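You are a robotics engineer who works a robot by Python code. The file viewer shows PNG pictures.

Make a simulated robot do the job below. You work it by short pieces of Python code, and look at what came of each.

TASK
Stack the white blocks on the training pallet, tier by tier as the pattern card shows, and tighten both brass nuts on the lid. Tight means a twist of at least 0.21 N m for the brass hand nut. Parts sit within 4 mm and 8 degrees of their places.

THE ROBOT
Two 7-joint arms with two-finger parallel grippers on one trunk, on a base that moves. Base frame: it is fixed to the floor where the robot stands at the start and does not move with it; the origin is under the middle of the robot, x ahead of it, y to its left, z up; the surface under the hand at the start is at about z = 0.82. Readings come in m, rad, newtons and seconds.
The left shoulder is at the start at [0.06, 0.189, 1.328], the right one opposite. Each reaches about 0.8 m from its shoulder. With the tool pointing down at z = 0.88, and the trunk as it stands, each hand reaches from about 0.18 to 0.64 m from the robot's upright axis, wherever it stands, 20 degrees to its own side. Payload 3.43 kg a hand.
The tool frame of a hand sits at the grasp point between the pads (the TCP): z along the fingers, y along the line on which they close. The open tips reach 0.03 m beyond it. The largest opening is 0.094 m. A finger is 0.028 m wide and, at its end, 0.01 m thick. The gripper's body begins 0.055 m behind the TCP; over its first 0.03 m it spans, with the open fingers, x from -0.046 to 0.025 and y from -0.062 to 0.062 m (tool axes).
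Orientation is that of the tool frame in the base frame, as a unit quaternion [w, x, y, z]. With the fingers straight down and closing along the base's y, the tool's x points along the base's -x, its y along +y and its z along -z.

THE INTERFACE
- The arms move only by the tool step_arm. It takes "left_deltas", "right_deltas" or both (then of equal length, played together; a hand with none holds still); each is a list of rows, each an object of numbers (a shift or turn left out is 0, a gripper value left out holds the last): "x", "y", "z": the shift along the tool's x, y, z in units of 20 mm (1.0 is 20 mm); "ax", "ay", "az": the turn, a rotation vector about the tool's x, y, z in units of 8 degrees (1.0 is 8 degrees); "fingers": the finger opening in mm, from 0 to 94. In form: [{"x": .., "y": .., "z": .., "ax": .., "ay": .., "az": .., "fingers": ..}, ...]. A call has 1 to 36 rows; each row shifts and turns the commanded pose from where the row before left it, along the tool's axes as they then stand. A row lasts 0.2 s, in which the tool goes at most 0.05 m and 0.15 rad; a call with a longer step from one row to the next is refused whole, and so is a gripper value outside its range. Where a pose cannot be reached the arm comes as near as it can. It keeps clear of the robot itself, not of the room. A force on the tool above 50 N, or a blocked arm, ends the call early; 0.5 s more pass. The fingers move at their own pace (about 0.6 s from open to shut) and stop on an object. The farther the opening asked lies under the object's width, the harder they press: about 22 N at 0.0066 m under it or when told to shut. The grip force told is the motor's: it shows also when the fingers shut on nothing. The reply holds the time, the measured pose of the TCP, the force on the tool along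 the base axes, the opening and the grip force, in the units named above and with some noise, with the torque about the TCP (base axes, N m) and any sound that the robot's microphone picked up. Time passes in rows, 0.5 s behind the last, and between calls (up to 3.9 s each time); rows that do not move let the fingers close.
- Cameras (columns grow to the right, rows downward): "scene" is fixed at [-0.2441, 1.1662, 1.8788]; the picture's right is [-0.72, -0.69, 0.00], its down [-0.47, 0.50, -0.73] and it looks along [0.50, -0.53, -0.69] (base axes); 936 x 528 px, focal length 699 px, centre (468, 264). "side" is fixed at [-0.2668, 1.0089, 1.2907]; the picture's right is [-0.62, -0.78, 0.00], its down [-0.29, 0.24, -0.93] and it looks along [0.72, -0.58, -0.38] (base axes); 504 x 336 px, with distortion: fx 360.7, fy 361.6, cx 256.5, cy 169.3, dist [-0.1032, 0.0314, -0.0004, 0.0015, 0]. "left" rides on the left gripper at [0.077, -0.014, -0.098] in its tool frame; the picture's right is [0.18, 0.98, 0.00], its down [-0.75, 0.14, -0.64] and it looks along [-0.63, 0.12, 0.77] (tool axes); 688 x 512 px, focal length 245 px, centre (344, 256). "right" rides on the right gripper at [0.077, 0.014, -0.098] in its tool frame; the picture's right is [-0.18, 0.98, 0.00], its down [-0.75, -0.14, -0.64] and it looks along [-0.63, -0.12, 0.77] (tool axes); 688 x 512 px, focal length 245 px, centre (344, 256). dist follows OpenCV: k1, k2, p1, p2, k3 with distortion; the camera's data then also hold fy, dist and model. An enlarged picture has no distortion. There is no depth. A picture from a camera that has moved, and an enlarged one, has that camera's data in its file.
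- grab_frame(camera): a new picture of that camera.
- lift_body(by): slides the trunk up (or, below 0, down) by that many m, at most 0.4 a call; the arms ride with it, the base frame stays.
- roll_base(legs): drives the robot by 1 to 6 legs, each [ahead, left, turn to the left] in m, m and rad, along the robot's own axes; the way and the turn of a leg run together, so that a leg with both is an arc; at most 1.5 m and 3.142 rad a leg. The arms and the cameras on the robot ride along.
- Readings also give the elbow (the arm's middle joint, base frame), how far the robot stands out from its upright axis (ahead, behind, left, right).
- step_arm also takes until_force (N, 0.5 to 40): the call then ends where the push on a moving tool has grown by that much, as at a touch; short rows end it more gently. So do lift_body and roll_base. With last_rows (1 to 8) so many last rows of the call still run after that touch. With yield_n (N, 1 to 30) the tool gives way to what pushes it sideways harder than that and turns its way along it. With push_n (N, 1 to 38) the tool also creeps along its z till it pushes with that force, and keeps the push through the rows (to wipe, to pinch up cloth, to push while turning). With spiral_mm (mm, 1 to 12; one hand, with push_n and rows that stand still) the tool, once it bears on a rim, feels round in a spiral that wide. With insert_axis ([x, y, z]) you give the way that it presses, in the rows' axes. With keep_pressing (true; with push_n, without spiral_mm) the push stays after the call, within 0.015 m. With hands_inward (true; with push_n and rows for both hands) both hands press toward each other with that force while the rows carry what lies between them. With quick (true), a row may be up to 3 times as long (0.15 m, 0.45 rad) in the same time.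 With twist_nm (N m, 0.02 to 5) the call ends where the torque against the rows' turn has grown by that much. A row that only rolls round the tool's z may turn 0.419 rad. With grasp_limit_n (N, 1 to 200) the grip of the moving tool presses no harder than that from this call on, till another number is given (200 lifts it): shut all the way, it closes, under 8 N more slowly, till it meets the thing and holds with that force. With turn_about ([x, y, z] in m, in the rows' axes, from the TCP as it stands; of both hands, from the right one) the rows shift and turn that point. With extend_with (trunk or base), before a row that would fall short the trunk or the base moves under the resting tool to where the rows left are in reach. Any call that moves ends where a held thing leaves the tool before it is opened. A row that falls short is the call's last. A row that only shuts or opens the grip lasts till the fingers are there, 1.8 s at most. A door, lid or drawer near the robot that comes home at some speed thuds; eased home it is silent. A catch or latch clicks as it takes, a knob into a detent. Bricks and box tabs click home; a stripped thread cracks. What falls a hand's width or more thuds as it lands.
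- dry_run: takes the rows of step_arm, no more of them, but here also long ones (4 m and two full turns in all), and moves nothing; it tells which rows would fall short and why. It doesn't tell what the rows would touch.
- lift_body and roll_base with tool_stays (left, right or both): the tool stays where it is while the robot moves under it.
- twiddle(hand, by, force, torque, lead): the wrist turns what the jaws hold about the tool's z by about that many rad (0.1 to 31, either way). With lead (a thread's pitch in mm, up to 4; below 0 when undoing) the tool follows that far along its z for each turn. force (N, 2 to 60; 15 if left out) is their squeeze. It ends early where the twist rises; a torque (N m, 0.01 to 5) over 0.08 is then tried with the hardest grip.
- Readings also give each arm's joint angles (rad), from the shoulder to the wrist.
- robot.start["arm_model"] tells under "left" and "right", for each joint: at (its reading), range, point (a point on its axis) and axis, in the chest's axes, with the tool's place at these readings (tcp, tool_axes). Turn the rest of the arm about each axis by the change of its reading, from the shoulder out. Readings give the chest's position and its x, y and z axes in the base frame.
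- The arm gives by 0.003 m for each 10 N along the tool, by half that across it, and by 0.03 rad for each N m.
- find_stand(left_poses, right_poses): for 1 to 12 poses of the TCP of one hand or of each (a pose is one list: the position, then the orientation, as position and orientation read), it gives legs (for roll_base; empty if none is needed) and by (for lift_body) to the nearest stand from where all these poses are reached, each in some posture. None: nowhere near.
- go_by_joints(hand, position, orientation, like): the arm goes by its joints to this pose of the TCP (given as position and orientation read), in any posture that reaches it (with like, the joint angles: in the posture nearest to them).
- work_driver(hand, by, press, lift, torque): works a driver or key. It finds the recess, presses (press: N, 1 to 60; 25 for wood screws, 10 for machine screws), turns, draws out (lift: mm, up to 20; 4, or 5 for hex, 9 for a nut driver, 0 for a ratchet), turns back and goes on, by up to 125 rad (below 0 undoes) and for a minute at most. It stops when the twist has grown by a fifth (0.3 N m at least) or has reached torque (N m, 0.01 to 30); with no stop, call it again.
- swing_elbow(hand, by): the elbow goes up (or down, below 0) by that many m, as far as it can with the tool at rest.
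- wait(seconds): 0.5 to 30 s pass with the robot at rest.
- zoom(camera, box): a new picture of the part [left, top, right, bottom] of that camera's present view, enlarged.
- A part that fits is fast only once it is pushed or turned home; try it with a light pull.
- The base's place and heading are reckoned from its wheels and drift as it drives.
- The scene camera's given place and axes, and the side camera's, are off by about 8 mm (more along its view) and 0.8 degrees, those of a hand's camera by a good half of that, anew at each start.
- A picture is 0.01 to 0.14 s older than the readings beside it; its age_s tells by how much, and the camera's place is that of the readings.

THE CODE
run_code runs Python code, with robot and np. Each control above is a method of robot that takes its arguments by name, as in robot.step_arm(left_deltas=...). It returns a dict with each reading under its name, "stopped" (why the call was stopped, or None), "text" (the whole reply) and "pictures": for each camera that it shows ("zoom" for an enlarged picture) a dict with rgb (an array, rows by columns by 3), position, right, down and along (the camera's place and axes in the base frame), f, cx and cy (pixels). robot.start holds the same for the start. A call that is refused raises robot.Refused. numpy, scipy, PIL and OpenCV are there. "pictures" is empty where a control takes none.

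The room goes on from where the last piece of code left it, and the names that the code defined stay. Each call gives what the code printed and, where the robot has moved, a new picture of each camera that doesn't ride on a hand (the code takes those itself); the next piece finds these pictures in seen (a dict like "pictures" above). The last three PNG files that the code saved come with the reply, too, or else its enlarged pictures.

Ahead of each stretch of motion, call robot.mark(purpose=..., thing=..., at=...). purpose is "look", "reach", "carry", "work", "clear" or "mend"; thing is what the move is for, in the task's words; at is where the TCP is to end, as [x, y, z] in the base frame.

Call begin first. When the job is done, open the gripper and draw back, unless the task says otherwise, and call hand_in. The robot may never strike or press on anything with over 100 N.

Request:
begin()

```text
The code runs in /workdir/runs/start0.
time_s: 0.0
left_position: [0.1739, 0.5307, 1.2215]
left_orientation: [0.0, 0.0, 1.0, 0.0]
left_wrist_force: [0.5, 0.1, -0.1]
left_ft_torque: [0.01, -0.01, -0.01]
left_gripper_width: 0.094
left_gripper_force: 0.0
left_joint angles: [1.25, 0.358, 0.061, 2.0, 0.0, 0.723, -1.25]
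left_elbow: [0.1082, 0.3332, 1.6057]
right_position: [0.2862, 0.0032, 1.1912]
right_orientation: [0.0, 0.0, 1.0, -0.001]
right_wrist_force: [0.5, 0.1, 0.4]
right_ft_torque: [-0.01, 0.01, -0.01]
right_gripper_width: 0.0941
right_gripper_force: 0.0
right_joint angles: [-0.7, 0.201, 0.227, 2.189, 0.0, 0.524, 0.698]
right_elbow: [0.1595, -0.1054, 1.6151]
trunk travel left (down, up): [-0.9, 0.09]
robot x, y, heading: [-0.001, -0.0022, 0.001]
stands out: [0.341, 0.23, 0.591, 0.279]
chest position: [0.0001, 0.0022, 1.3275]
chest axes: [[1.0, 0.0, -0.0004], [0.0, 1.0, -0.0015], [0.0004, 0.0015, 1.0]]
at 0 s; pictures: scene, side
```

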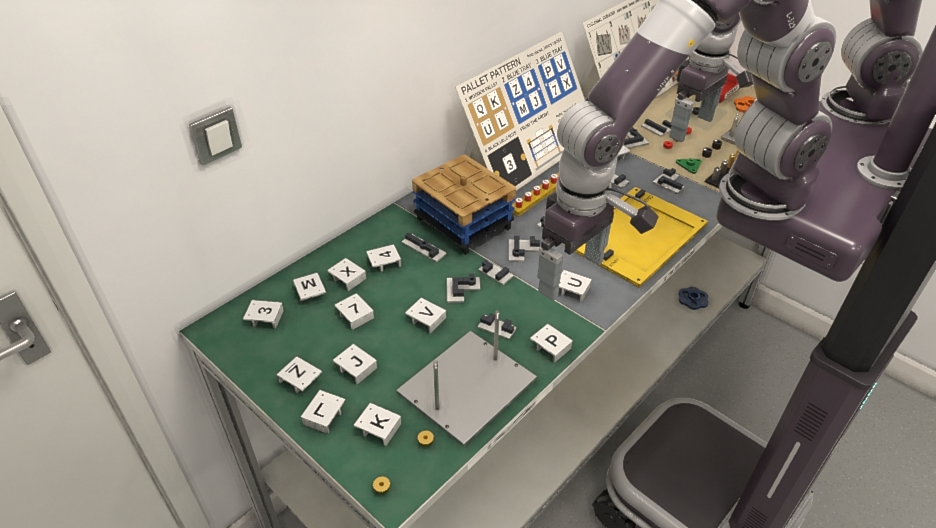

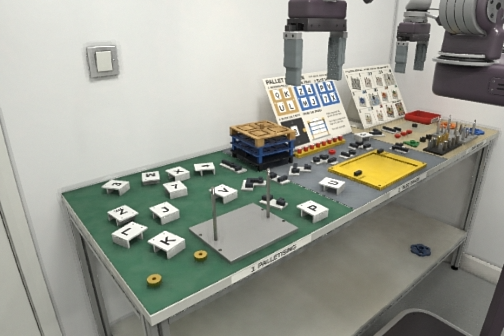

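```python
print(robot.start.keys())
print(robot.start['text'] if 'text' in robot.start else '')
from PIL import Image
def save(p,name):
    Image.fromarray(np.asarray(p['rgb']).astype(np.uint8)).save(name)
r=robot.zoom(camera='scene',box=[440,20,620,200])
print(r.keys()); p=r['pictures']['zoom']; print({k:v for k,v in p.items() if k!='rgb'}, p['rgb'].shape)
save(p,'a.png')
r=robot.zoom(camera='scene',box=[390,140,550,270]); save(r['pictures']['zoom'],'b.png')
r=robot.zoom(camera='side',box=[255,60,365,170]); save(r['pictures']['zoom'],'c.png')
```

```text
dict_keys(['stopped', 'text', 'time_s', 'left_position', 'left_orientation', 'left_wrist_force', 'left_ft_torque', 'left_gripper_width', 'left_gripper_force', 'left_joint angles', 'left_elbow', 'right_position', 'right_orientation', 'right_wrist_force', 'right_ft_torque', 'right_gripper_width', 'right_gripper_force', 'right_joint angles', 'right_elbow', 'trunk travel left (down, up)', 'robot x, y, heading', 'stands out', 'chest position', 'chest axes', 'pictures', 'arm_model'])
time_s: 0.0
left_position: [0.1739, 0.5307, 1.2215]
left_orientation: [0.0, 0.0, 1.0, 0.0]
left_wrist_force: [0.5, 0.1, -0.1]
left_ft_torque: [0.01, -0.01, -0.01]
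left_gripper_width: 0.094
left_gripper_force: 0.0
left_joint angles: [1.25, 0.358, 0.061, 2.0, 0.0, 0.723, -1.25]
left_elbow: [0.1082, 0.3332, 1.6057]
right_position: [0.2862, 0.0032, 1.1912]
right_orientation: [0.0, 0.0, 1.0, -0.001]
right_wrist_force: [0.5, 0.1, 0.4]
right_ft_torque: [-0.01, 0.01, -0.01]
right_gripper_width: 0.0941
right_gripper_force: 0.0
right_joint angles: [-0.7, 0.201, 0.227, 2.189, 0.0, 0.524, 0.698]
right_elbow: [0.1595, -0.1054, 1.6151]
trunk travel left (down, up): [-0.9, 0.09]
robot x, y, heading: [-0.001, -0.0022, 0.001]
stands out: [0.341, 0.23, 0.591, 0.279]
chest position: [0.0001, 0.0022, 1.3275]
chest axes: [[1.0, 0.0, -0.0004], [0.0, 1.0, -0.0015], [0.0004, 0.0015, 1.0]]
dict_keys(['stopped', 'text', '2.93 times; it has an f, cx and cy of its own', 'pictures'])
{'position': array([-0.2441,  1.1662,  1.8788]), 'right': array([-0.7246, -0.6891,  0.    ]), 'down': array([-0.4723,  0.4967, -0.7282]), 'along': array([ 0.5018, -0.5277, -0.6854]), 'f': 2050.2, 'cx': 286.1, 'cy': 715.7, 'age_s': 0.02} (528, 936, 3)
at 0 s; pictures: a.png, b.png, c.png
```

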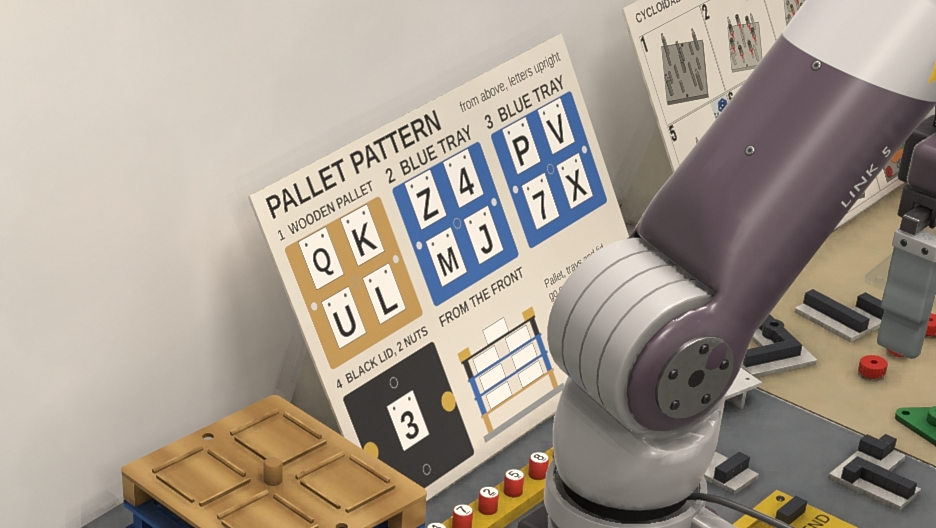

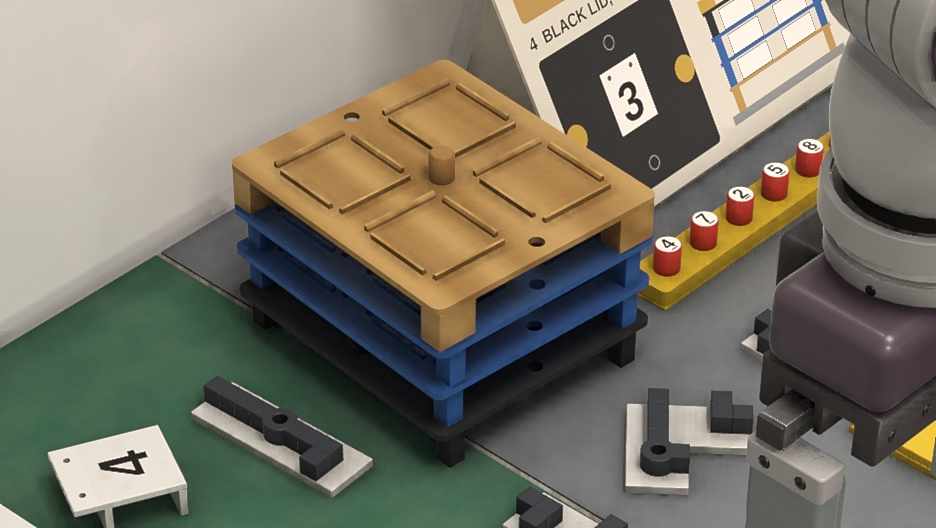

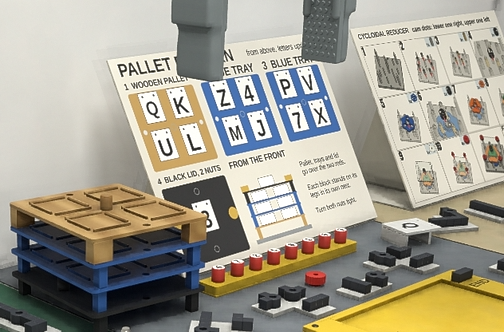

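```python
r=robot.zoom(camera='side',box=[290,100,350,150]); save(r['pictures']['zoom'],'a.png')
r=robot.zoom(camera='scene',box=[485,100,585,190]); save(r['pictures']['zoom'],'b.png')
r=robot.zoom(camera='side',box=[300,110,420,210]); save(r['pictures']['zoom'],'c.png')
print(robot.start['arm_model'])
```

```text
{'left': {'at': [1.24931, 0.35779, 0.06056, 2.00085, 0.0, 0.72169, -1.24931], 'range': [[-2.25147, 2.25147], [-0.31416, 2.70526], [-0.45379, 1.65806], [0.03491, 2.56563], [-2.86234, 2.86234], [-2.00713, 0.95993], [-3.00197, 3.00197]], 'point': [[0.0595, 0.187, -0.0993], [0.0594, 0.1869, 0.0007], [0.0769, 0.2394, 0.1495], [0.1072, 0.3305, 0.2806], [0.1336, 0.4095, 0.2387], [0.172, 0.5251, 0.1009], [0.1721, 0.5252, 0.0309]], 'axis': [[-0.0004, -0.0015, 1.0], [-0.9488, 0.3159, 0.0], [-0.9488, 0.3159, 0.0], [-0.9488, 0.3159, 0.0], [-0.2092, -0.6284, 0.7492], [-0.9488, 0.316, 0.0], [-0.0006, -0.0021, 1.0]], 'slides': [False, False, False, False, False, False, False], 'tcp': [0.1722, 0.5255, -0.1041], 'tool_axes': [[-1.0, 0.0, -0.0006], [0.0, 1.0, 0.0021], [0.0006, 0.0021, -1.0]]}, 'right': {'at': [-0.699, 0.20141, 0.22672, 2.18899, 0.0007, 0.5243, 0.69831], 'range': [[-2.25147, 2.25147], [-0.31416, 2.70526], [-0.45379, 1.65806], [0.03491, 2.56563], [-2.86234, 2.86234], [-2.00713, 0.95993], [-3.00197, 3.00197]], 'point': [[0.0595, -0.1906, -0.0999], [0.0594, -0.1908, 0.0001], [0.0836, -0.1706, 0.1557], [0.1582, -0.1081, 0.2859], [0.2144, -0.0608, 0.2285], [0.2849, -0.0013, 0.0694], [0.285, -0.0011, -0.0006]], 'axis': [[0.0004, 0.0015, -1.0], [-0.6435, 0.7654, 0.0008], [-0.6435, 0.7654, 0.0008], [-0.6435, 0.7654, 0.0008], [0.3838, 0.3236, -0.8649], [-0.643, 0.7658, 0.0012], [0.0005, 0.002, -1.0]], 'slides': [False, False, False, False, False, False, False], 'tcp': [0.285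, -0.0009, -0.1356], 'tool_axes': [[-1.0, -0.0001, -0.0005], [-0.0001, 1.0, 0.002], [0.0005, 0.002, -1.0]]}}
at 0 s; pictures: a.png, b.png, c.png
```

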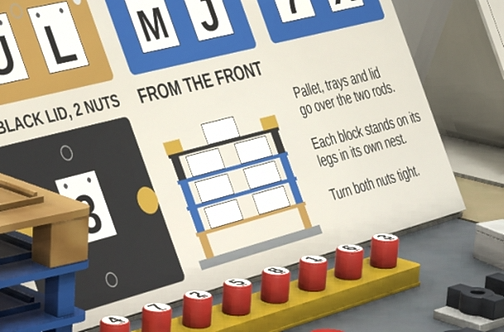

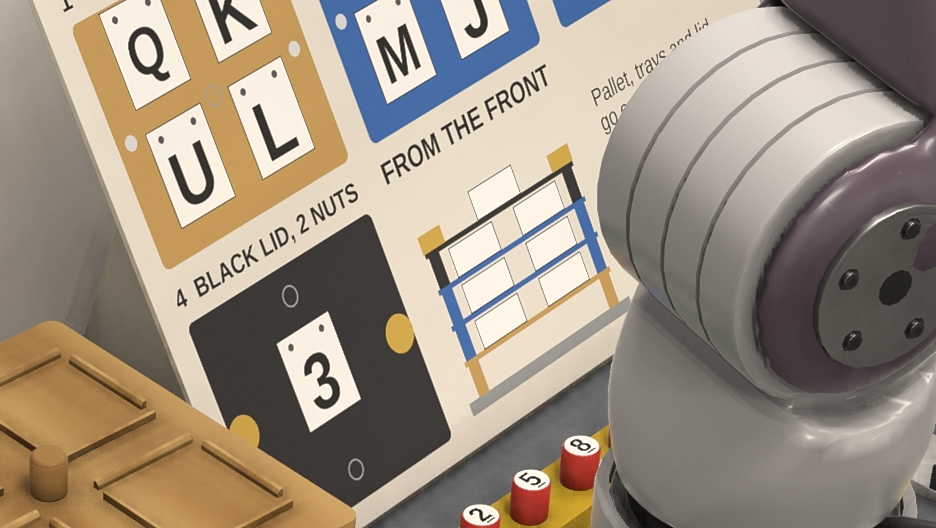

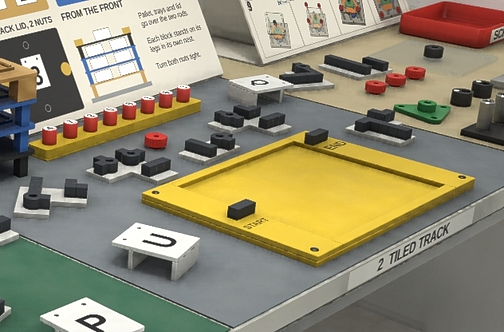

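```python
r=robot.zoom(camera='scene',box=[220,230,480,450]); save(r['pictures']['zoom'],'a.png')
r=robot.grab_frame(camera='left'); L0=r['pictures']['left']; save(L0,'b.png')
r=robot.grab_frame(camera='right'); R0=r['pictures']['right']; save(R0,'c.png')
print({k:v for k,v in L0.items() if k!='rgb'})
print({k:v for k,v in R0.items() if k!='rgb'})
```

```text
{'position': array([0.0965, 0.5148, 1.3191]), 'right': array([-0.1851,  0.9827, -0.0019]), 'down': array([0.7535, 0.1431, 0.6417]), 'along': array([ 0.6308,  0.1174, -0.767 ]), 'f': 244.7, 'cx': 344.0, 'cy': 256.0, 'age_s': 0.047}
{'position': array([0.2097, 0.018 , 1.2896]), 'right': array([ 0.1846,  0.9828, -0.002 ]), 'down': array([ 0.7544, -0.1403,  0.6412]), 'along': array([ 0.6299, -0.1199, -0.7673]), 'f': 244.7, 'cx': 344.0, 'cy': 256.0, 'age_s': 0.018}
at 0 s; pictures: a.png, b.png, c.png
```

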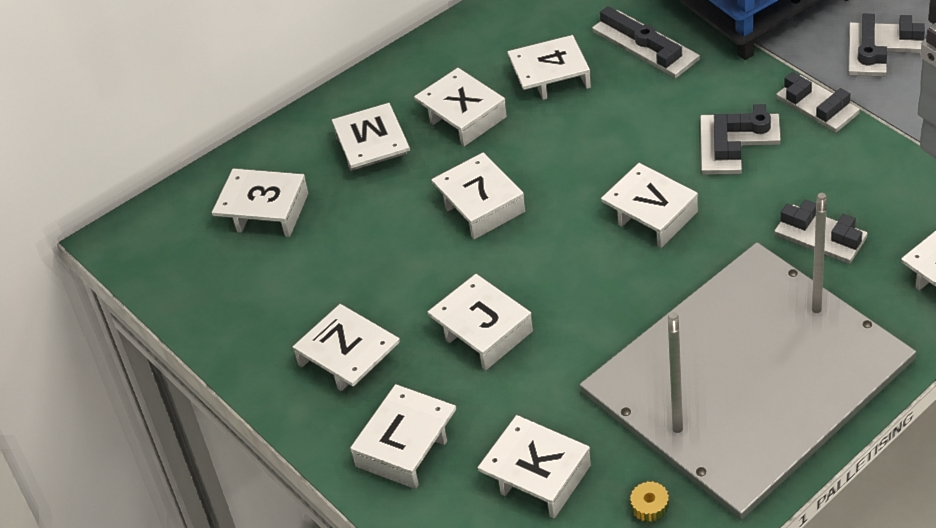

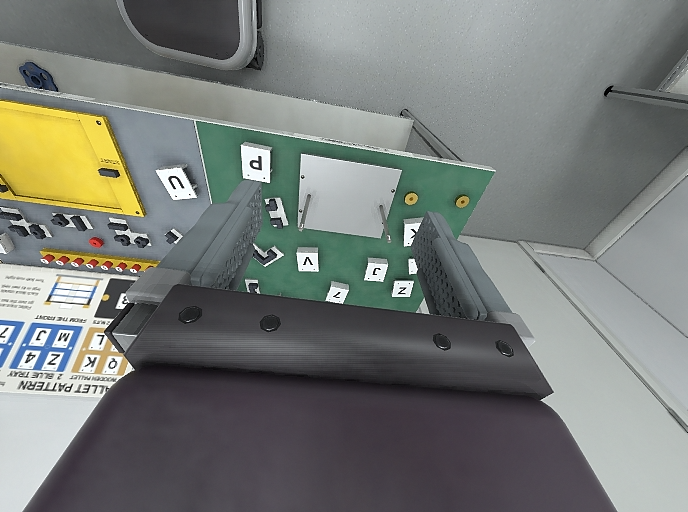

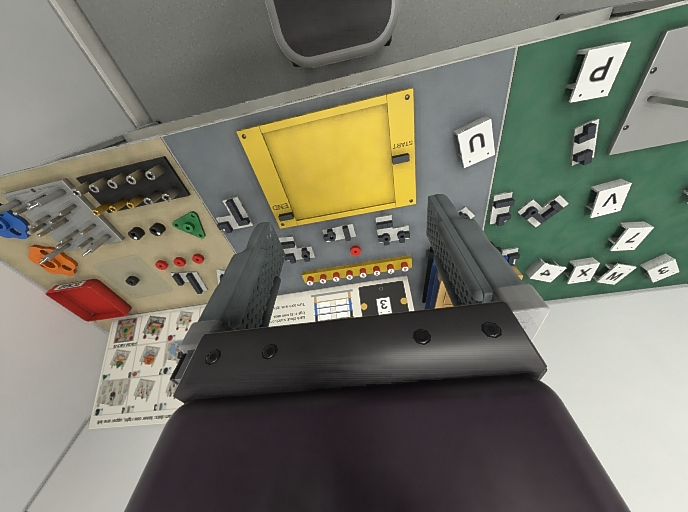

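```python
import cv2, json
from scipy.spatial.transform import Rotation as Rot
def ray(p,u,v):
    d=np.asarray(p['right'])*(u-p['cx'])/p['f']+np.asarray(p['down'])*(v-p['cy'])/p.get('fy',p['f'])+np.asarray(p['along'])
    return np.asarray(p['position'],float),d/np.linalg.norm(d)
def onz(p,u,v,z):
    o,d=ray(p,u,v); return o+d*(z-o[2])/d[2]
def proj(p,X):
    X=np.atleast_2d(X)-np.asarray(p['position'])
    a=X@np.asarray(p['along'])
    return np.stack([p['cx']+p['f']*(X@np.asarray(p['right']))/a,p['cy']+p['f']*(X@np.asarray(p['down']))/a],1)
def tri(obs):
    A=np.zeros((3,3));b=np.zeros(3)
    for p,u,v in obs:
        o,d=ray(p,u,v);M=np.eye(3)-np.outer(d,d);A+=M;b+=M@o
    X=np.linalg.solve(A,b)
    return X,[np.round(proj(p,X)[0]-[u,v],1) for p,u,v in obs]
np.set_printoptions(precision=4,suppress=True,linewidth=160)
S0=robot.grab_frame(camera='scene')['pictures']['scene']
D0=robot.grab_frame(camera='side')['pictures']['side']
print({k:v for k,v in D0.items() if k!='rgb'})
for n,(u,v) in dict(three=(264,310),M=(309,286),X=(346,270),four=(383,256),seven=(354,308),V=(426,312),Z=(299,372),J=(355,360),L=(323,408),K=(378,420),P=(551,339),U=(574,282)).items():
    print(n,onz(S0,u,v,0.845))
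for n,(u,v) in dict(nut1=(425,437),nut2=(381,484),rod1=(437,409),rod2=(496,359),c1=(397,391),c2=(471,331),c3=(537,377),c4=(464,444),t1=(181,331),t2=(604,330),t3=(394,203)).items():
    print(n,onz(S0,u,v,0.825))
print(tri([(S0,551,339),(L0,256,161),(R0,602,70)]))
print(tri([(S0,574,282),(L0,176,182),(R0,476,142)]))
print(tri([(S0,425,437),(L0,411,199)]))
print(tri([(S0,381,484),(L0,463,201)]))
print(tri([(S0,436,363),(L0,388,238)]))
print(tri([(S0,498,312),(L0,301,228)]))
# top-down warp
def ortho(p,x0,x1,y0,y1,z,res=0.001):
    xs=np.arange(x1,x0,-res); ys=np.arange(y1,y0,-res)
    Xg,Yg=np.meshgrid(xs,ys,indexing='ij')
    P=np.stack([Xg.ravel(),Yg.ravel(),np.full(Xg.size,z)],1)
    uv=proj(p,P).astype(np.float32).reshape(Xg.shape+(2,))
    return cv2.remap(np.ascontiguousarray(p['rgb']).astype(np.uint8),uv[...,0],uv[...,1],cv2.INTER_CUBIC)
Image.fromarray(ortho(S0,0.15,0.85,-0.3,0.95,0.845)).save('a.png')
```

```text
{'position': array([-0.2668,  1.0089,  1.2907]), 'right': array([-0.6244, -0.7811,  0.    ]), 'down': array([-0.2947,  0.2355, -0.9261]), 'along': array([ 0.7234, -0.5782, -0.3773]), 'f': 360.7, 'cx': 256.5, 'cy': 169.3, 'fy': 361.6, 'dist': array([-0.1032,  0.0314, -0.0004,  0.0015,  0.    ]), 'model': 'radial', 'age_s': 0.027}
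three [0.7176 0.7519 0.845 ]
M [0.7072 0.6476 0.845 ]
X [0.6889 0.5636 0.845 ]
four [0.6649 0.4797 0.845 ]
seven [0.5904 0.6233 0.845 ]
V [0.4769 0.5306 0.845 ]
Z [0.5385 0.7978 0.845 ]
J [0.4852 0.7081 0.845 ]
L [0.4425 0.8168 0.845 ]
K [0.3529 0.7662 0.845 ]
P [0.2502 0.4131 0.845 ]
U [0.3134 0.2568 0.845 ]
nut1 [0.2787 0.7251 0.825 ]
nut2 [0.2667 0.8372 0.825 ]
rod1 [0.3051 0.6697 0.825 ]
rod2 [0.3048 0.5109 0.825 ]
c1 [0.3868 0.6927 0.825 ]
c2 [0.3886 0.4922 0.825 ]
c3 [0.2203 0.4899 0.825 ]
c4 [0.2198 0.6884 0.825 ]
t1 [0.8081 0.8912 0.825 ]
t2 [0.1977 0.307  0.825 ]
t3 [0.8061 0.3221 0.825 ]
(array([0.2863, 0.3844, 0.8245]), [array([ -6. , -10.7]), array([ 5.9, -2.6]), array([ -3.8, -11.7])])
(array([0.357 , 0.2189, 0.8237]), [array([ -6.4, -11.6]), array([ 5.7, -4.7]), array([-2.5, -9.9])])
(array([0.3095, 0.712 , 0.798 ]), [array([-5.9, -6.4]), array([ 1.2, -7. ])])
(array([0.2925, 0.8294, 0.8023]), [array([-5.4, -5.8]), array([ 1.3, -6. ])])
(array([0.3369, 0.6484, 0.9301]), [array([-4.9, -7.4]), array([ 2. , -7.9])])
(array([0.3393, 0.485 , 0.9343]), [array([-4.9, -8.3]), array([ 2.5, -9.5])])
at 0 s; pictures: a.png
```

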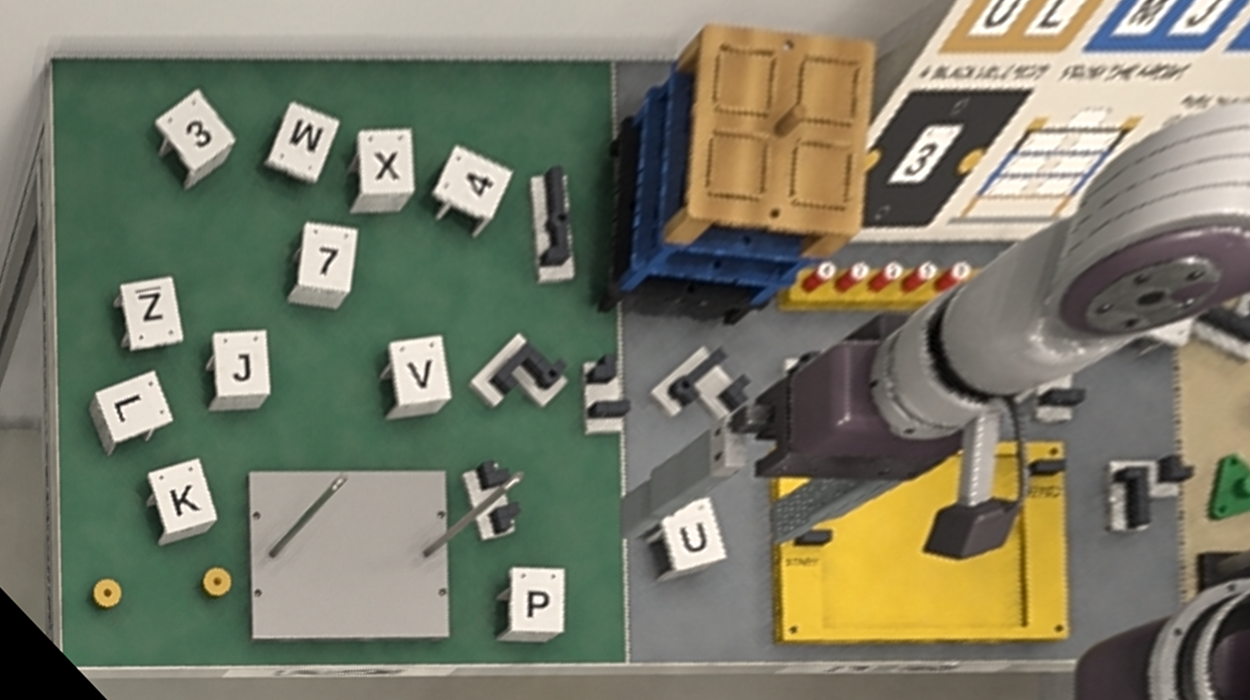

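```python
import time
SZ={'scene':(936,528),'side':(504,336),'left':(688,512),'right':(688,512)}
def mosaic(cam,box,k):
    W,H=SZ[cam]; w,h=W/k,H/k
    l,t,rr,b=box
    nx=max(1,int(np.ceil((rr-l-2)/(w-2)))); ny=max(1,int(np.ceil((b-t-2)/(h-2))))
    xs=np.linspace(l,rr-w,nx) if nx>1 else [(l+rr-w)/2]
    ys=np.linspace(t,b-h,ny) if ny>1 else [(t+b-h)/2]
    tiles=[]
    for y in ys:
        for x in xs:
            x=min(max(x,0),W-w); y=min(max(y,0),H-h)
            tiles.append(robot.zoom(camera=cam,box=[float(x),float(y),float(x+w),float(y+h)])['pictures']['zoom'])
    f=tiles[0]['f']
    x0=min(-T['cx']*f/T['f'] for T in tiles); y0=min(-T['cy']*f/T['f'] for T in tiles)
    x1=max((T['rgb'].shape[1]-T['cx'])*f/T['f'] for T in tiles); y1=max((T['rgb'].shape[0]-T['cy'])*f/T['f'] for T in tiles)
    Wm,Hm=int(round(x1-x0)),int(round(y1-y0))
    out=np.zeros((Hm,Wm,3),np.uint8)
    for T in tiles:
        s=f/T['f']
        M=np.array([[s,0,(0.5-T['cx'])*s-x0-0.5],[0,s,(0.5-T['cy'])*s-y0-0.5]])
        im=cv2.warpAffine(np.ascontiguousarray(T['rgb']).astype(np.uint8),M,(Wm,Hm),flags=cv2.INTER_LINEAR,borderMode=cv2.BORDER_REPLICATE)
        m=cv2.warpAffine(np.ones(T['rgb'].shape[:2],np.uint8),M,(Wm,Hm),flags=cv2.INTER_NEAREST)>0
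        out[m]=im[m]
    p={k_:np.mean([T[k_] for T in tiles],0) for k_ in ['position','right','down','along']}
    p.update(rgb=out,f=f,cx=-x0,cy=-y0,cam=cam,n=len(tiles))
    return p
t=time.time()
MS=mosaic('scene',[160,130,760,528],4); print(MS['rgb'].shape,MS['n'],MS['f'],time.time()-t)
MD=mosaic('side',[50,100,504,336],4); print(MD['rgb'].shape,MD['n'],MD['f'],time.time()-t)
ML=mosaic('left',[0,90,510,340],4); print(ML['rgb'].shape,ML['n'],ML['f'],time.time()-t)
MR=mosaic('right',[180,0,688,340],4); print(MR['rgb'].shape,MR['n'],MR['f'],time.time()-t)
save(MD,'a.png');save(ML,'b.png');save(MR,'c.png')
```

```text
(1592, 2400, 3) 12 2795.8 15.970365285873413
(943, 1822, 3) 12 1359.4 23.107946634292603
(1000, 2040, 3) 6 978.8 27.827919006347656
(1360, 2032, 3) 9 978.8 34.84674525260925
at 0 s; pictures: a.png
```

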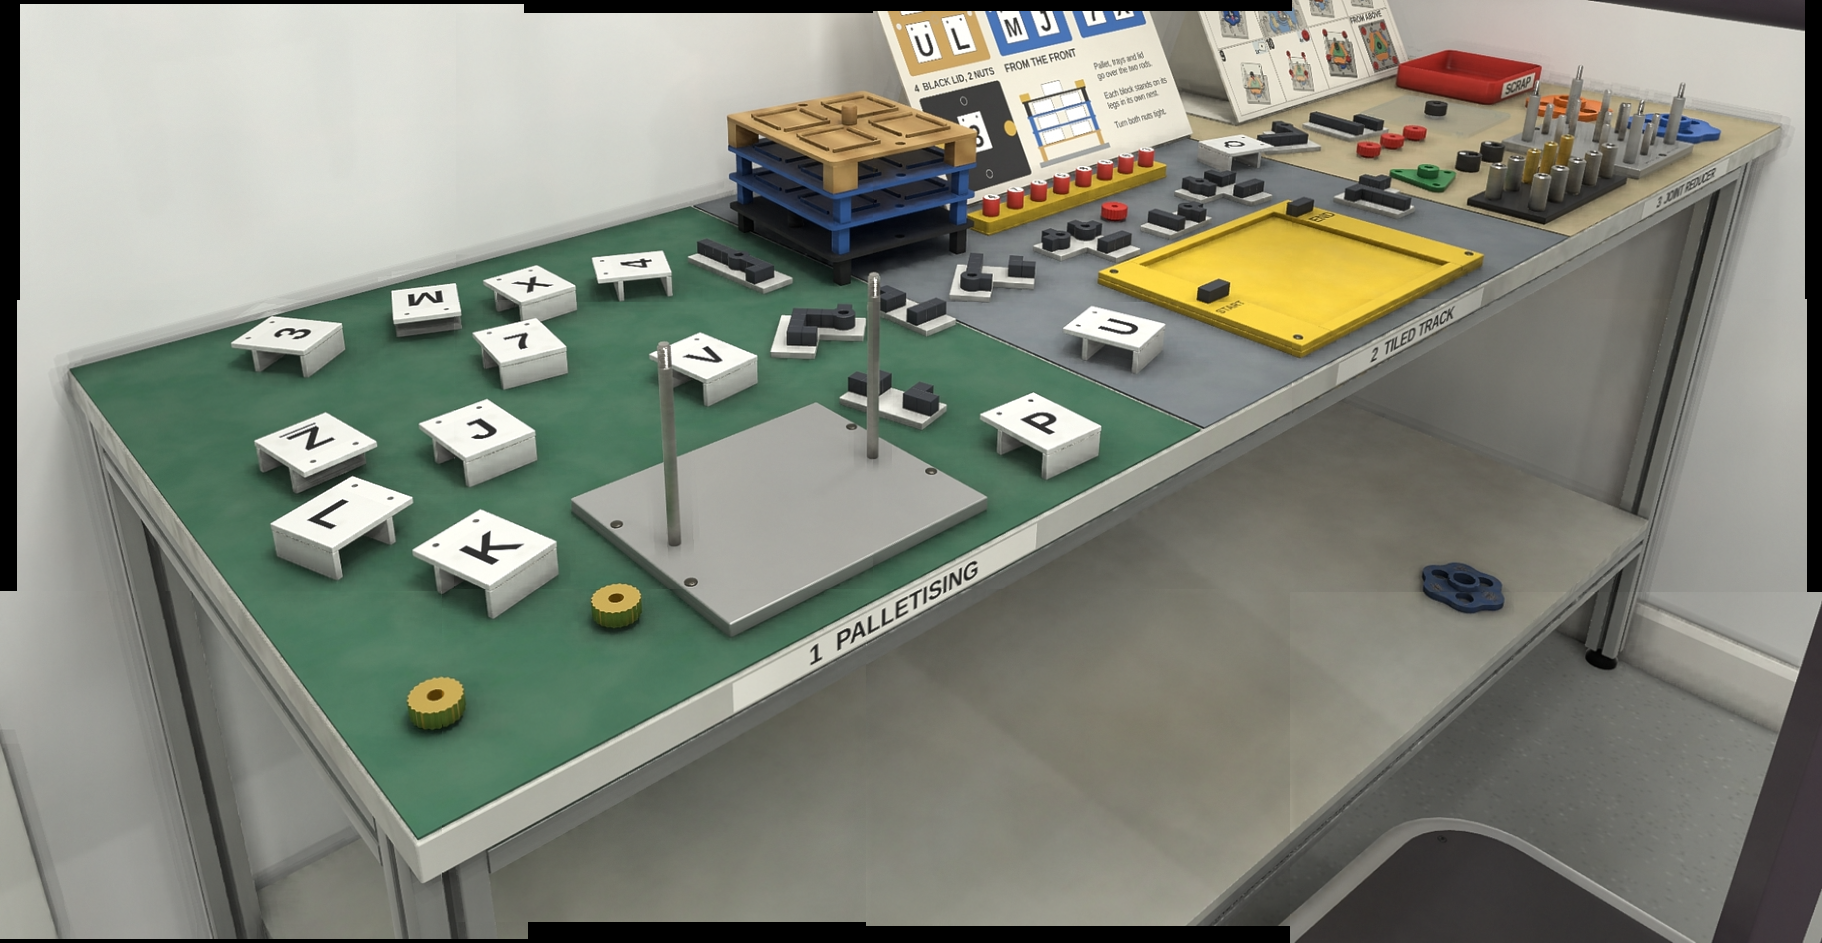

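View /workdir/runs/start0/b.png

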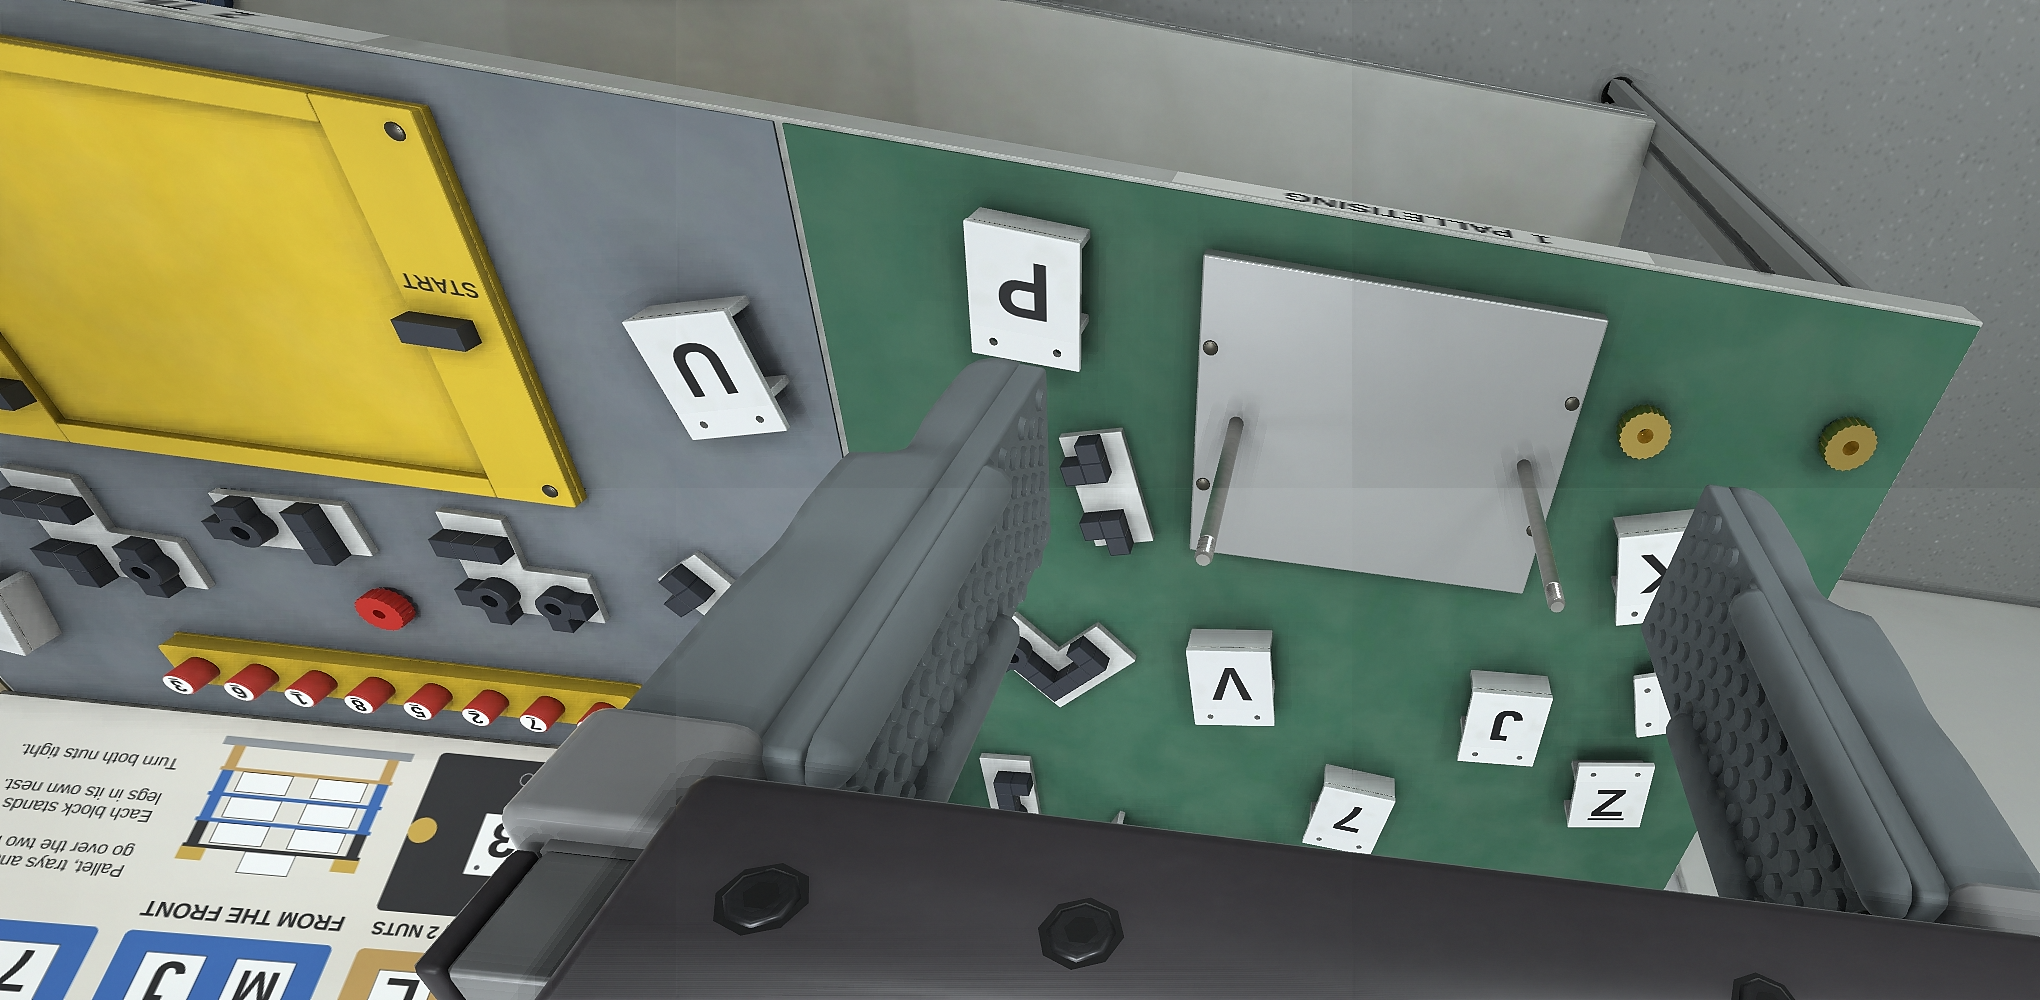

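View /workdir/runs/start0/c.png

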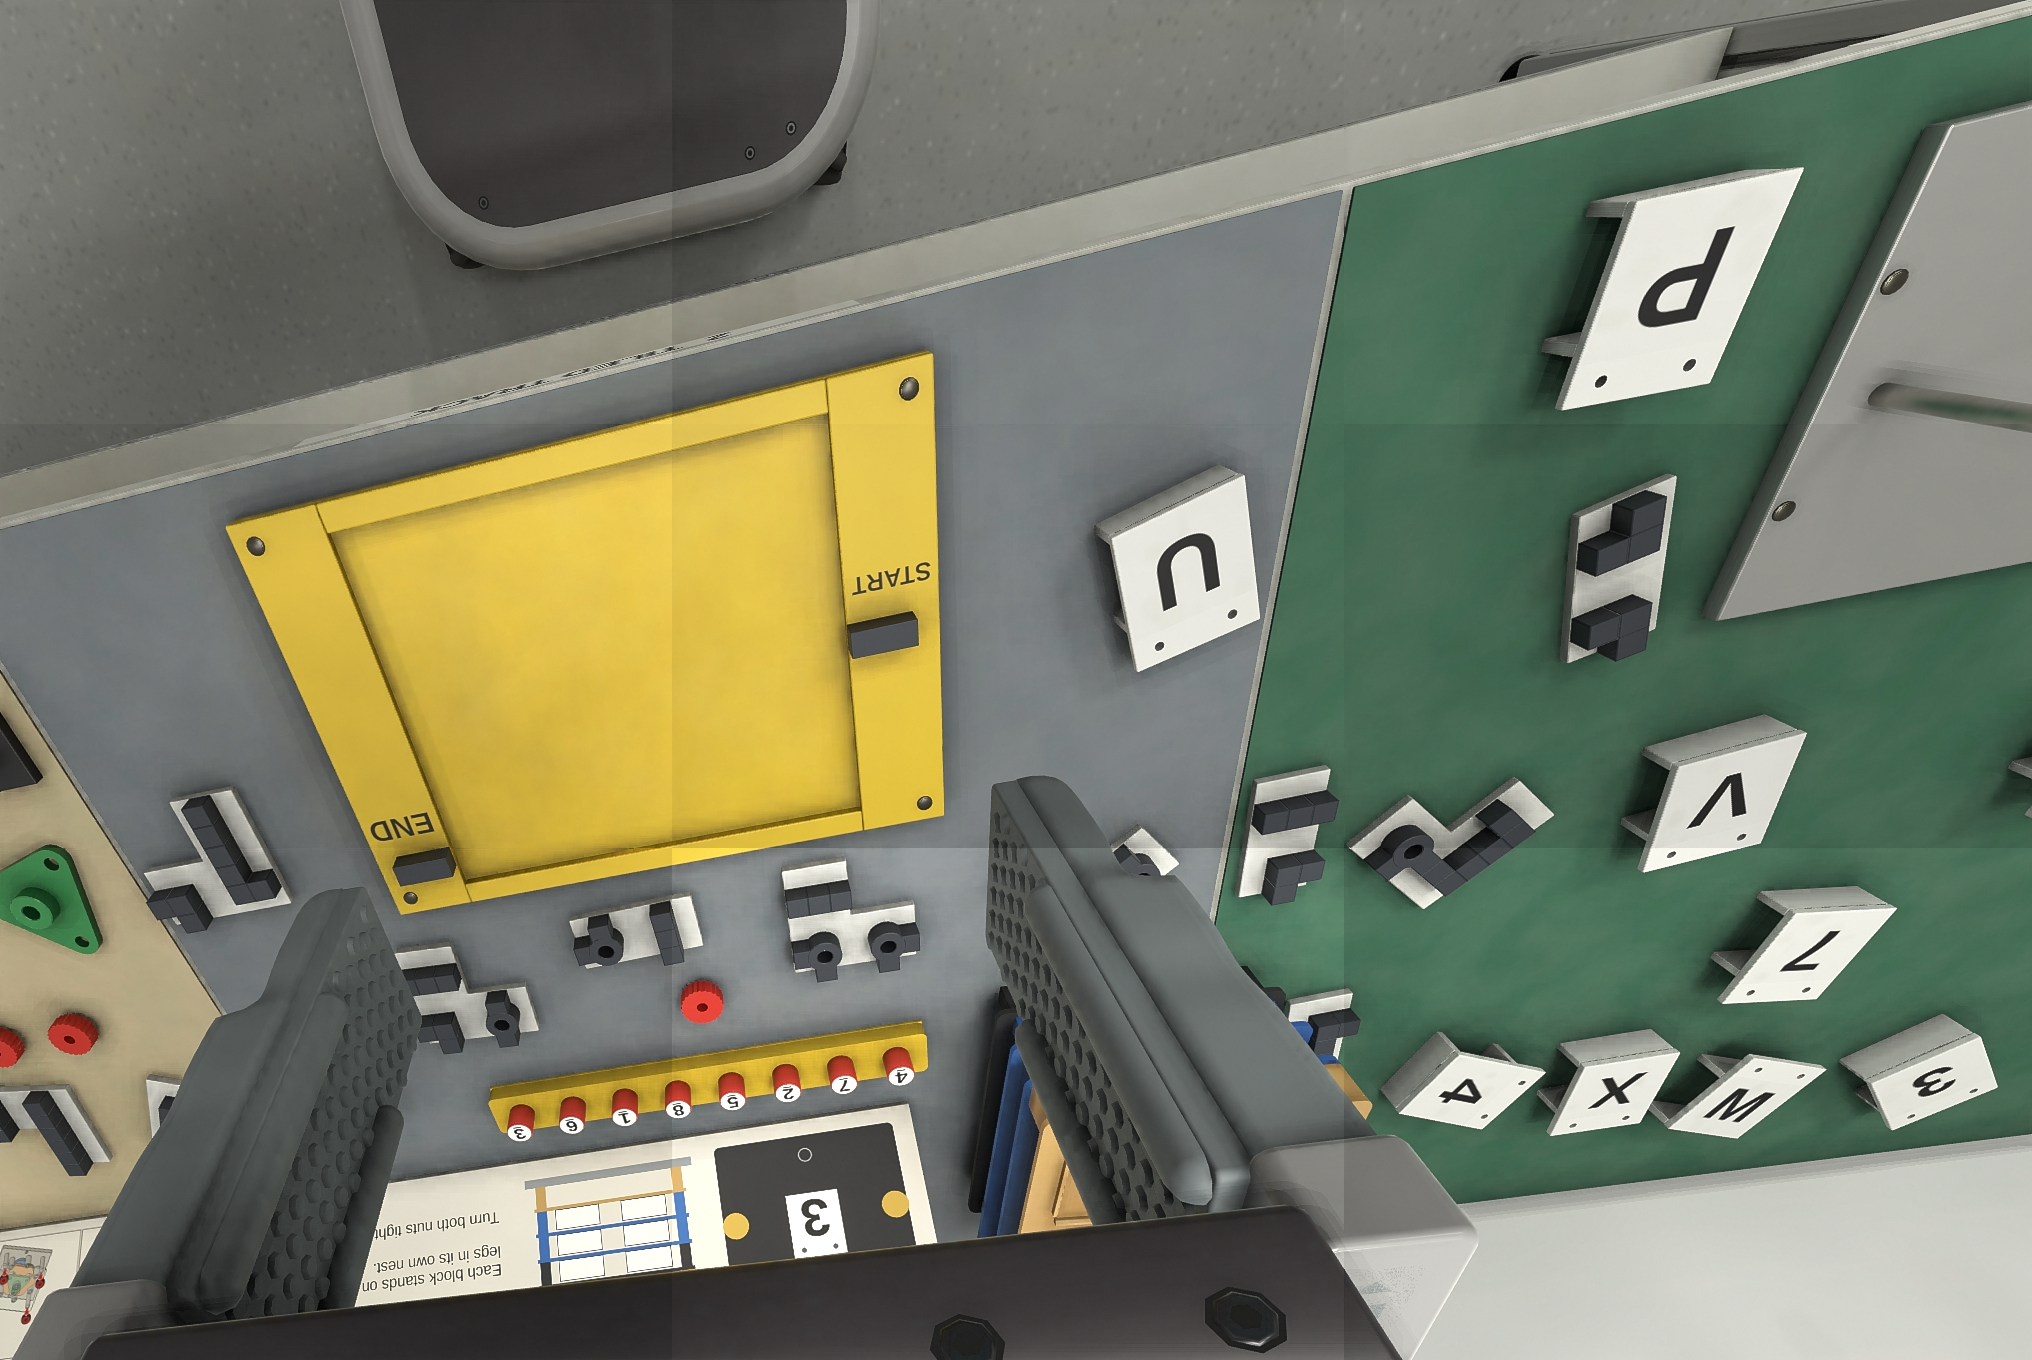

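```python
import pickle
save(MS,'ms.png')
def blobs(p,amin=6,amax=400):
    g=cv2.cvtColor(p['rgb'],cv2.COLOR_RGB2GRAY).astype(np.float32)
    k=int(p.get('k',25))
    bg=cv2.morphologyEx(cv2.GaussianBlur(g,(0,0),0.8),cv2.MORPH_CLOSE,cv2.getStructuringElement(cv2.MORPH_ELLIPSE,(k,k)))
    d=(bg-g)/np.maximum(bg,1)
    m=((d>0.3)&(bg>150)).astype(np.uint8)
    n,lab,st,cen=cv2.connectedComponentsWithStats(m)
    out=[]
    for i in range(1,n):
        x,y,w,h,a=st[i]
        if a<amin or a>amax or a<0.5*w*h or max(w,h)>3*min(w,h): continue
        x0,y0=max(x-2,0),max(y-2,0)
        sub=np.clip(d[y0:y+h+2,x0:x+w+2]-0.12,0,0.35)
        yy,xx=np.mgrid[y0:y0+sub.shape[0],x0:x0+sub.shape[1]]
        out.append(((sub*xx).sum()/sub.sum()+0.5,(sub*yy).sum()/sub.sum()+0.5,a))
    return np.array(out)
for nm,M in dict(S=MS,D=MD,L=ML,R=MR).items():
    b=blobs(M); M['blobs']=b
    print(nm,len(b))
    for u,v,a in b:
        X=onz(M,u,v,0.845)
        if 0.15<X[0]<0.85 and -0.25<X[1]<0.95: print('  ',round(u,1),round(v,1),int(a),X[:2].round(3))
```

```text
S 74
   1444.9 2.7 13 [ 0.771 -0.111]
   1647.0 2.9 10 [ 0.672 -0.205]
   1741.6 8.9 221 [ 0.621 -0.243]
   1381.2 42.9 7 [ 0.77  -0.044]
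   1861.2 76.6 15 [ 0.517 -0.231]
   1304.6 83.7 42 [0.775 0.026]
   1400.1 103.7 17 [0.715 0.   ]
   1379.3 117.1 15 [0.715 0.021]
   1594.7 128.0 7 [ 0.607 -0.065]
   1123.4 153.9 41 [0.805 0.163]
   2062.2 160.0 6 [ 0.372 -0.24 ]
   1282.5 165.4 25 [0.724 0.102]
   1819.8 175.0 6 [ 0.473 -0.122]
   1236.6 188.7 24 [0.728 0.14 ]
   1567.0 190.1 15 [ 0.578 -0.   ]
   1055.5 202.0 44 [0.799 0.227]
   1011.5 208.0 26 [0.814 0.25 ]
   1532.9 213.4 6 [0.578 0.033]
   1420.2 222.8 13 [0.622 0.088]
   1497.7 237.2 12 [0.578 0.067]
   1906.0 239.8 73 [ 0.397 -0.102]
   1462.1 261.5 8 [0.579 0.1  ]
   1266.7 271.2 20 [0.657 0.188]
   1307.8 278.2 130 [0.635 0.176]
   1840.1 272.7 11 [ 0.407 -0.048]
   1933.8 291.5 90 [ 0.356 -0.071]
   1209.9 313.0 33 [0.654 0.24 ]
   2169.5 363.9 87 [ 0.221 -0.108]
   1800.5 477.7 12 [0.318 0.12 ]
   1814.5 485.6 9 [0.308 0.12 ]
   844.7 493.8 25 [0.69  0.492]
   738.0 528.5 24 [0.711 0.55 ]
   860.3 528.1 23 [0.663 0.504]
   892.5 542.1 6 [0.642 0.5  ]
   879.1 544.9 8 [0.645 0.506]
   695.1 556.9 23 [0.71 0.58]
   1621.8 576.2 25 [0.341 0.25 ]
   1914.4 598.6 111 [0.219 0.157]
   1601.6 611.1 14 [0.333 0.278]
   638.1 642.0 30 [0.681 0.641]
   580.6 659.4 29 [0.692 0.669]
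   1174.0 665.8 6 [0.467 0.461]
   775.8 671.3 29 [0.613 0.605]
   1044.1 689.2 31 [0.504 0.519]
   375.6 696.7 30 [0.746 0.757]
   725.0 697.8 30 [0.617 0.635]
   1006.9 724.0 33 [0.5   0.548]
   355.2 739.6 31 [0.728 0.781]
   1320.1 782.6 7 [0.359 0.469]
   1548.9 794.9 37 [0.272 0.397]
   1783.1 799.1 6 [0.187 0.32 ]
   1775.9 806.1 18 [0.187 0.327]
   1508.4 827.4 32 [0.273 0.427]
   1301.4 854.7 137 [0.334 0.509]
   768.0 876.5 36 [0.51  0.695]
   1347.7 883.8 6 [0.306 0.507]
   720.4 914.1 40 [0.508 0.725]
   1425.6 940.1 154 [0.257 0.508]
   617.5 971.5 44 [0.516 0.779]
   571.3 1015.1 44 [0.511 0.809]
   650.6 1060.4 48 [0.465 0.8  ]
   709.9 1081.5 47 [0.437 0.789]
   1022.9 1086.0 182 [0.334 0.694]
   842.6 1115.5 49 [0.38 0.76]
   714.5 1124.7 7 [0.417 0.802]
   804.6 1167.3 53 [0.371 0.789]
   1148.4 1186.0 197 [0.256 0.693]
   1062.4 1229.3 256 [0.268 0.733]
   886.1 1416.4 308 [0.256 0.843]
D 98
   1083.5 169.4 12 [ 0.655 -0.078]
   1212.9 193.0 7 [ 0.519 -0.121]
   990.9 197.1 13 [0.651 0.065]
   1208.5 194.8 7 [ 0.518 -0.113]
   1203.0 204.2 12 [ 0.503 -0.085]
   1323.8 214.8 6 [ 0.41  -0.151]
   1332.0 214.4 8 [ 0.406 -0.158]
   1313.5 219.4 16 [ 0.409 -0.131]
   1318.0 217.3 8 [ 0.409 -0.14 ]
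   1044.7 246.5 6 [0.52  0.126]
   1468.9 253.6 23 [ 0.268 -0.161]
   602.1 260.9 8 [0.743 0.462]
   1113.9 271.3 27 [0.441 0.124]
   425.3 298.5 270 [0.76 0.62]
   446.6 309.1 8 [0.728 0.616]
   1222.1 311.4 6 [0.328 0.123]
   407.1 314.0 6 [0.738 0.645]
   272.3 322.2 6 [0.79  0.736]
   527.0 324.2 7 [0.659 0.578]
   1078.4 325.6 6 [0.382 0.236]
   489.4 333.0 7 [0.662 0.609]
   1298.1 337.1 37 [0.26  0.118]
   248.3 338.1 7 [0.771 0.76 ]
   661.6 356.7 76 [0.541 0.526]
   873.3 403.4 99 [0.382 0.45 ]
   1030.8 400.7 12 [0.315 0.36 ]
   479.1 407.6 11 [0.55  0.671]
   999.4 413.6 10 [0.316 0.392]
   438.8 422.2 9 [0.547 0.702]
   872.6 450.5 163 [0.331 0.494]
   355.7 443.5 13 [0.554 0.757]
   313.1 461.5 15 [0.548 0.788]
   931.1 471.3 58 [0.287 0.482]
   354.9 485.6 15 [0.501 0.778]
   390.4 498.4 15 [0.472 0.766]
   394.7 517.4 10 [0.45  0.773]
   476.0 520.8 17 [0.415 0.736]
   616.6 524.3 76 [0.359 0.672]
   435.9 545.1 20 [0.406 0.766]
   955.7 579.3 144 [0.191 0.552]
   690.8 582.2 95 [0.281 0.67 ]
   616.1 598.1 111 [0.295 0.71 ]
   435.4 695.1 152 [0.28  0.821]
L 33
   1524.2 93.7 9 [0.165 0.591]
   1567.2 101.8 9 [0.164 0.61 ]
   1610.9 109.9 13 [0.164 0.629]
   394.7 131.5 276 [0.269 0.112]
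   1342.6 205.3 38 [0.223 0.522]
   1375.8 211.2 42 [0.222 0.538]
   993.5 341.7 49 [0.317 0.363]
   1210.5 348.2 159 [0.301 0.469]
   1057.0 353.4 48 [0.317 0.393]
   1572.6 404.5 146 [0.296 0.655]
   759.9 419.4 43 [0.383 0.24 ]
   703.9 424.9 38 [0.391 0.21 ]
   1203.3 484.7 123 [0.378 0.471]
   549.9 491.3 138 [0.449 0.117]
   1538.9 511.6 51 [0.36  0.656]
   1120.3 511.6 10 [0.404 0.426]
   1646.6 531.4 6 [0.361 0.72 ]
   1634.6 614.2 25 [0.419 0.734]
   1058.1 648.5 16 [0.511 0.39 ]
   1068.3 653.6 8 [0.514 0.396]
   1647.4 690.6 23 [0.476 0.764]
   1210.5 716.7 19 [0.551 0.488]
   1257.2 717.5 20 [0.546 0.519]
   1648.4 724.9 18 [0.505 0.775]
   1475.0 754.1 19 [0.553 0.669]
   1519.5 757.8 16 [0.551 0.7  ]
   1593.5 774.9 17 [0.557 0.755]
   1637.7 774.8 17 [0.551 0.785]
   1027.3 793.5 6 [0.651 0.366]
   1319.1 839.1 13 [0.661 0.577]
   1358.9 847.2 15 [0.665 0.608]
   476.7 867.5 20 [ 0.815 -0.052]
R 66
   1340.7 192.5 6 [0.25 0.25]
   1630.7 206.7 39 [0.272 0.351]
   650.9 354.2 31 [0.251 0.007]
   639.4 356.9 22 [0.251 0.003]
   1689.5 365.1 105 [0.327 0.393]
   585.8 370.8 23 [ 0.252 -0.018]
   1601.0 381.6 102 [0.327 0.362]
   909.3 389.3 319 [0.28  0.103]
   539.0 383.0 22 [ 0.252 -0.037]
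   462.3 402.1 22 [ 0.253 -0.067]
   255.5 546.6 257 [ 0.286 -0.169]
   1650.0 603.7 10 [0.42  0.417]
   1232.5 614.2 64 [0.391 0.24 ]
   916.8 643.4 12 [0.378 0.104]
   1159.5 646.4 63 [0.4   0.211]
   1247.3 790.6 279 [0.481 0.263]
   924.7 803.3 161 [0.458 0.106]
   1741.5 837.2 39 [0.554 0.515]
   1123.0 848.2 31 [0.503 0.206]
   1671.5 854.8 37 [0.559 0.485]
   1270.1 860.9 10 [0.525 0.282]
   410.6 898.3 130 [ 0.465 -0.164]
   853.1 912.6 14 [0.517 0.068]
   1806.4 989.9 28 [0.67  0.602]
   1750.8 992.7 25 [0.667 0.572]
   919.6 1027.2 18 [0.606 0.102]
   1335.1 1060.9 16 [0.679 0.35 ]
   1758.5 1070.0 20 [0.735 0.608]
   1800.9 1076.4 21 [0.746 0.636]
   1522.0 1083.0 20 [0.72  0.469]
   1973.7 1091.0 19 [0.779 0.749]
   678.6 1109.6 75 [ 0.647 -0.05 ]
   717.9 1102.9 7 [ 0.646 -0.025]
   1484.5 1116.6 18 [0.748 0.457]
   1625.8 1117.9 19 [0.766 0.546]
   571.8 1124.9 68 [ 0.648 -0.121]
   610.3 1119.2 10 [ 0.648 -0.095]
   1573.0 1125.6 19 [0.767 0.516]
   804.4 1153.6 96 [0.703 0.025]
   1214.3 1183.9 41 [0.785 0.298]
   549.6 1209.5 9 [ 0.728 -0.156]
   486.6 1217.9 33 [ 0.729 -0.203]
   473.6 1220.0 32 [ 0.73  -0.213]
   429.2 1226.5 28 [ 0.731 -0.246]
   835.9 1246.0 19 [0.806 0.039]
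   485.7 1251.3 44 [ 0.766 -0.215]
   493.7 1251.2 33 [ 0.767 -0.209]
   804.5 1250.3 19 [0.807 0.016]
   459.8 1275.0 43 [ 0.79  -0.242]
   561.1 1280.3 7 [ 0.81  -0.169]
at 0 s; pictures: none, as the robot has not moved
```

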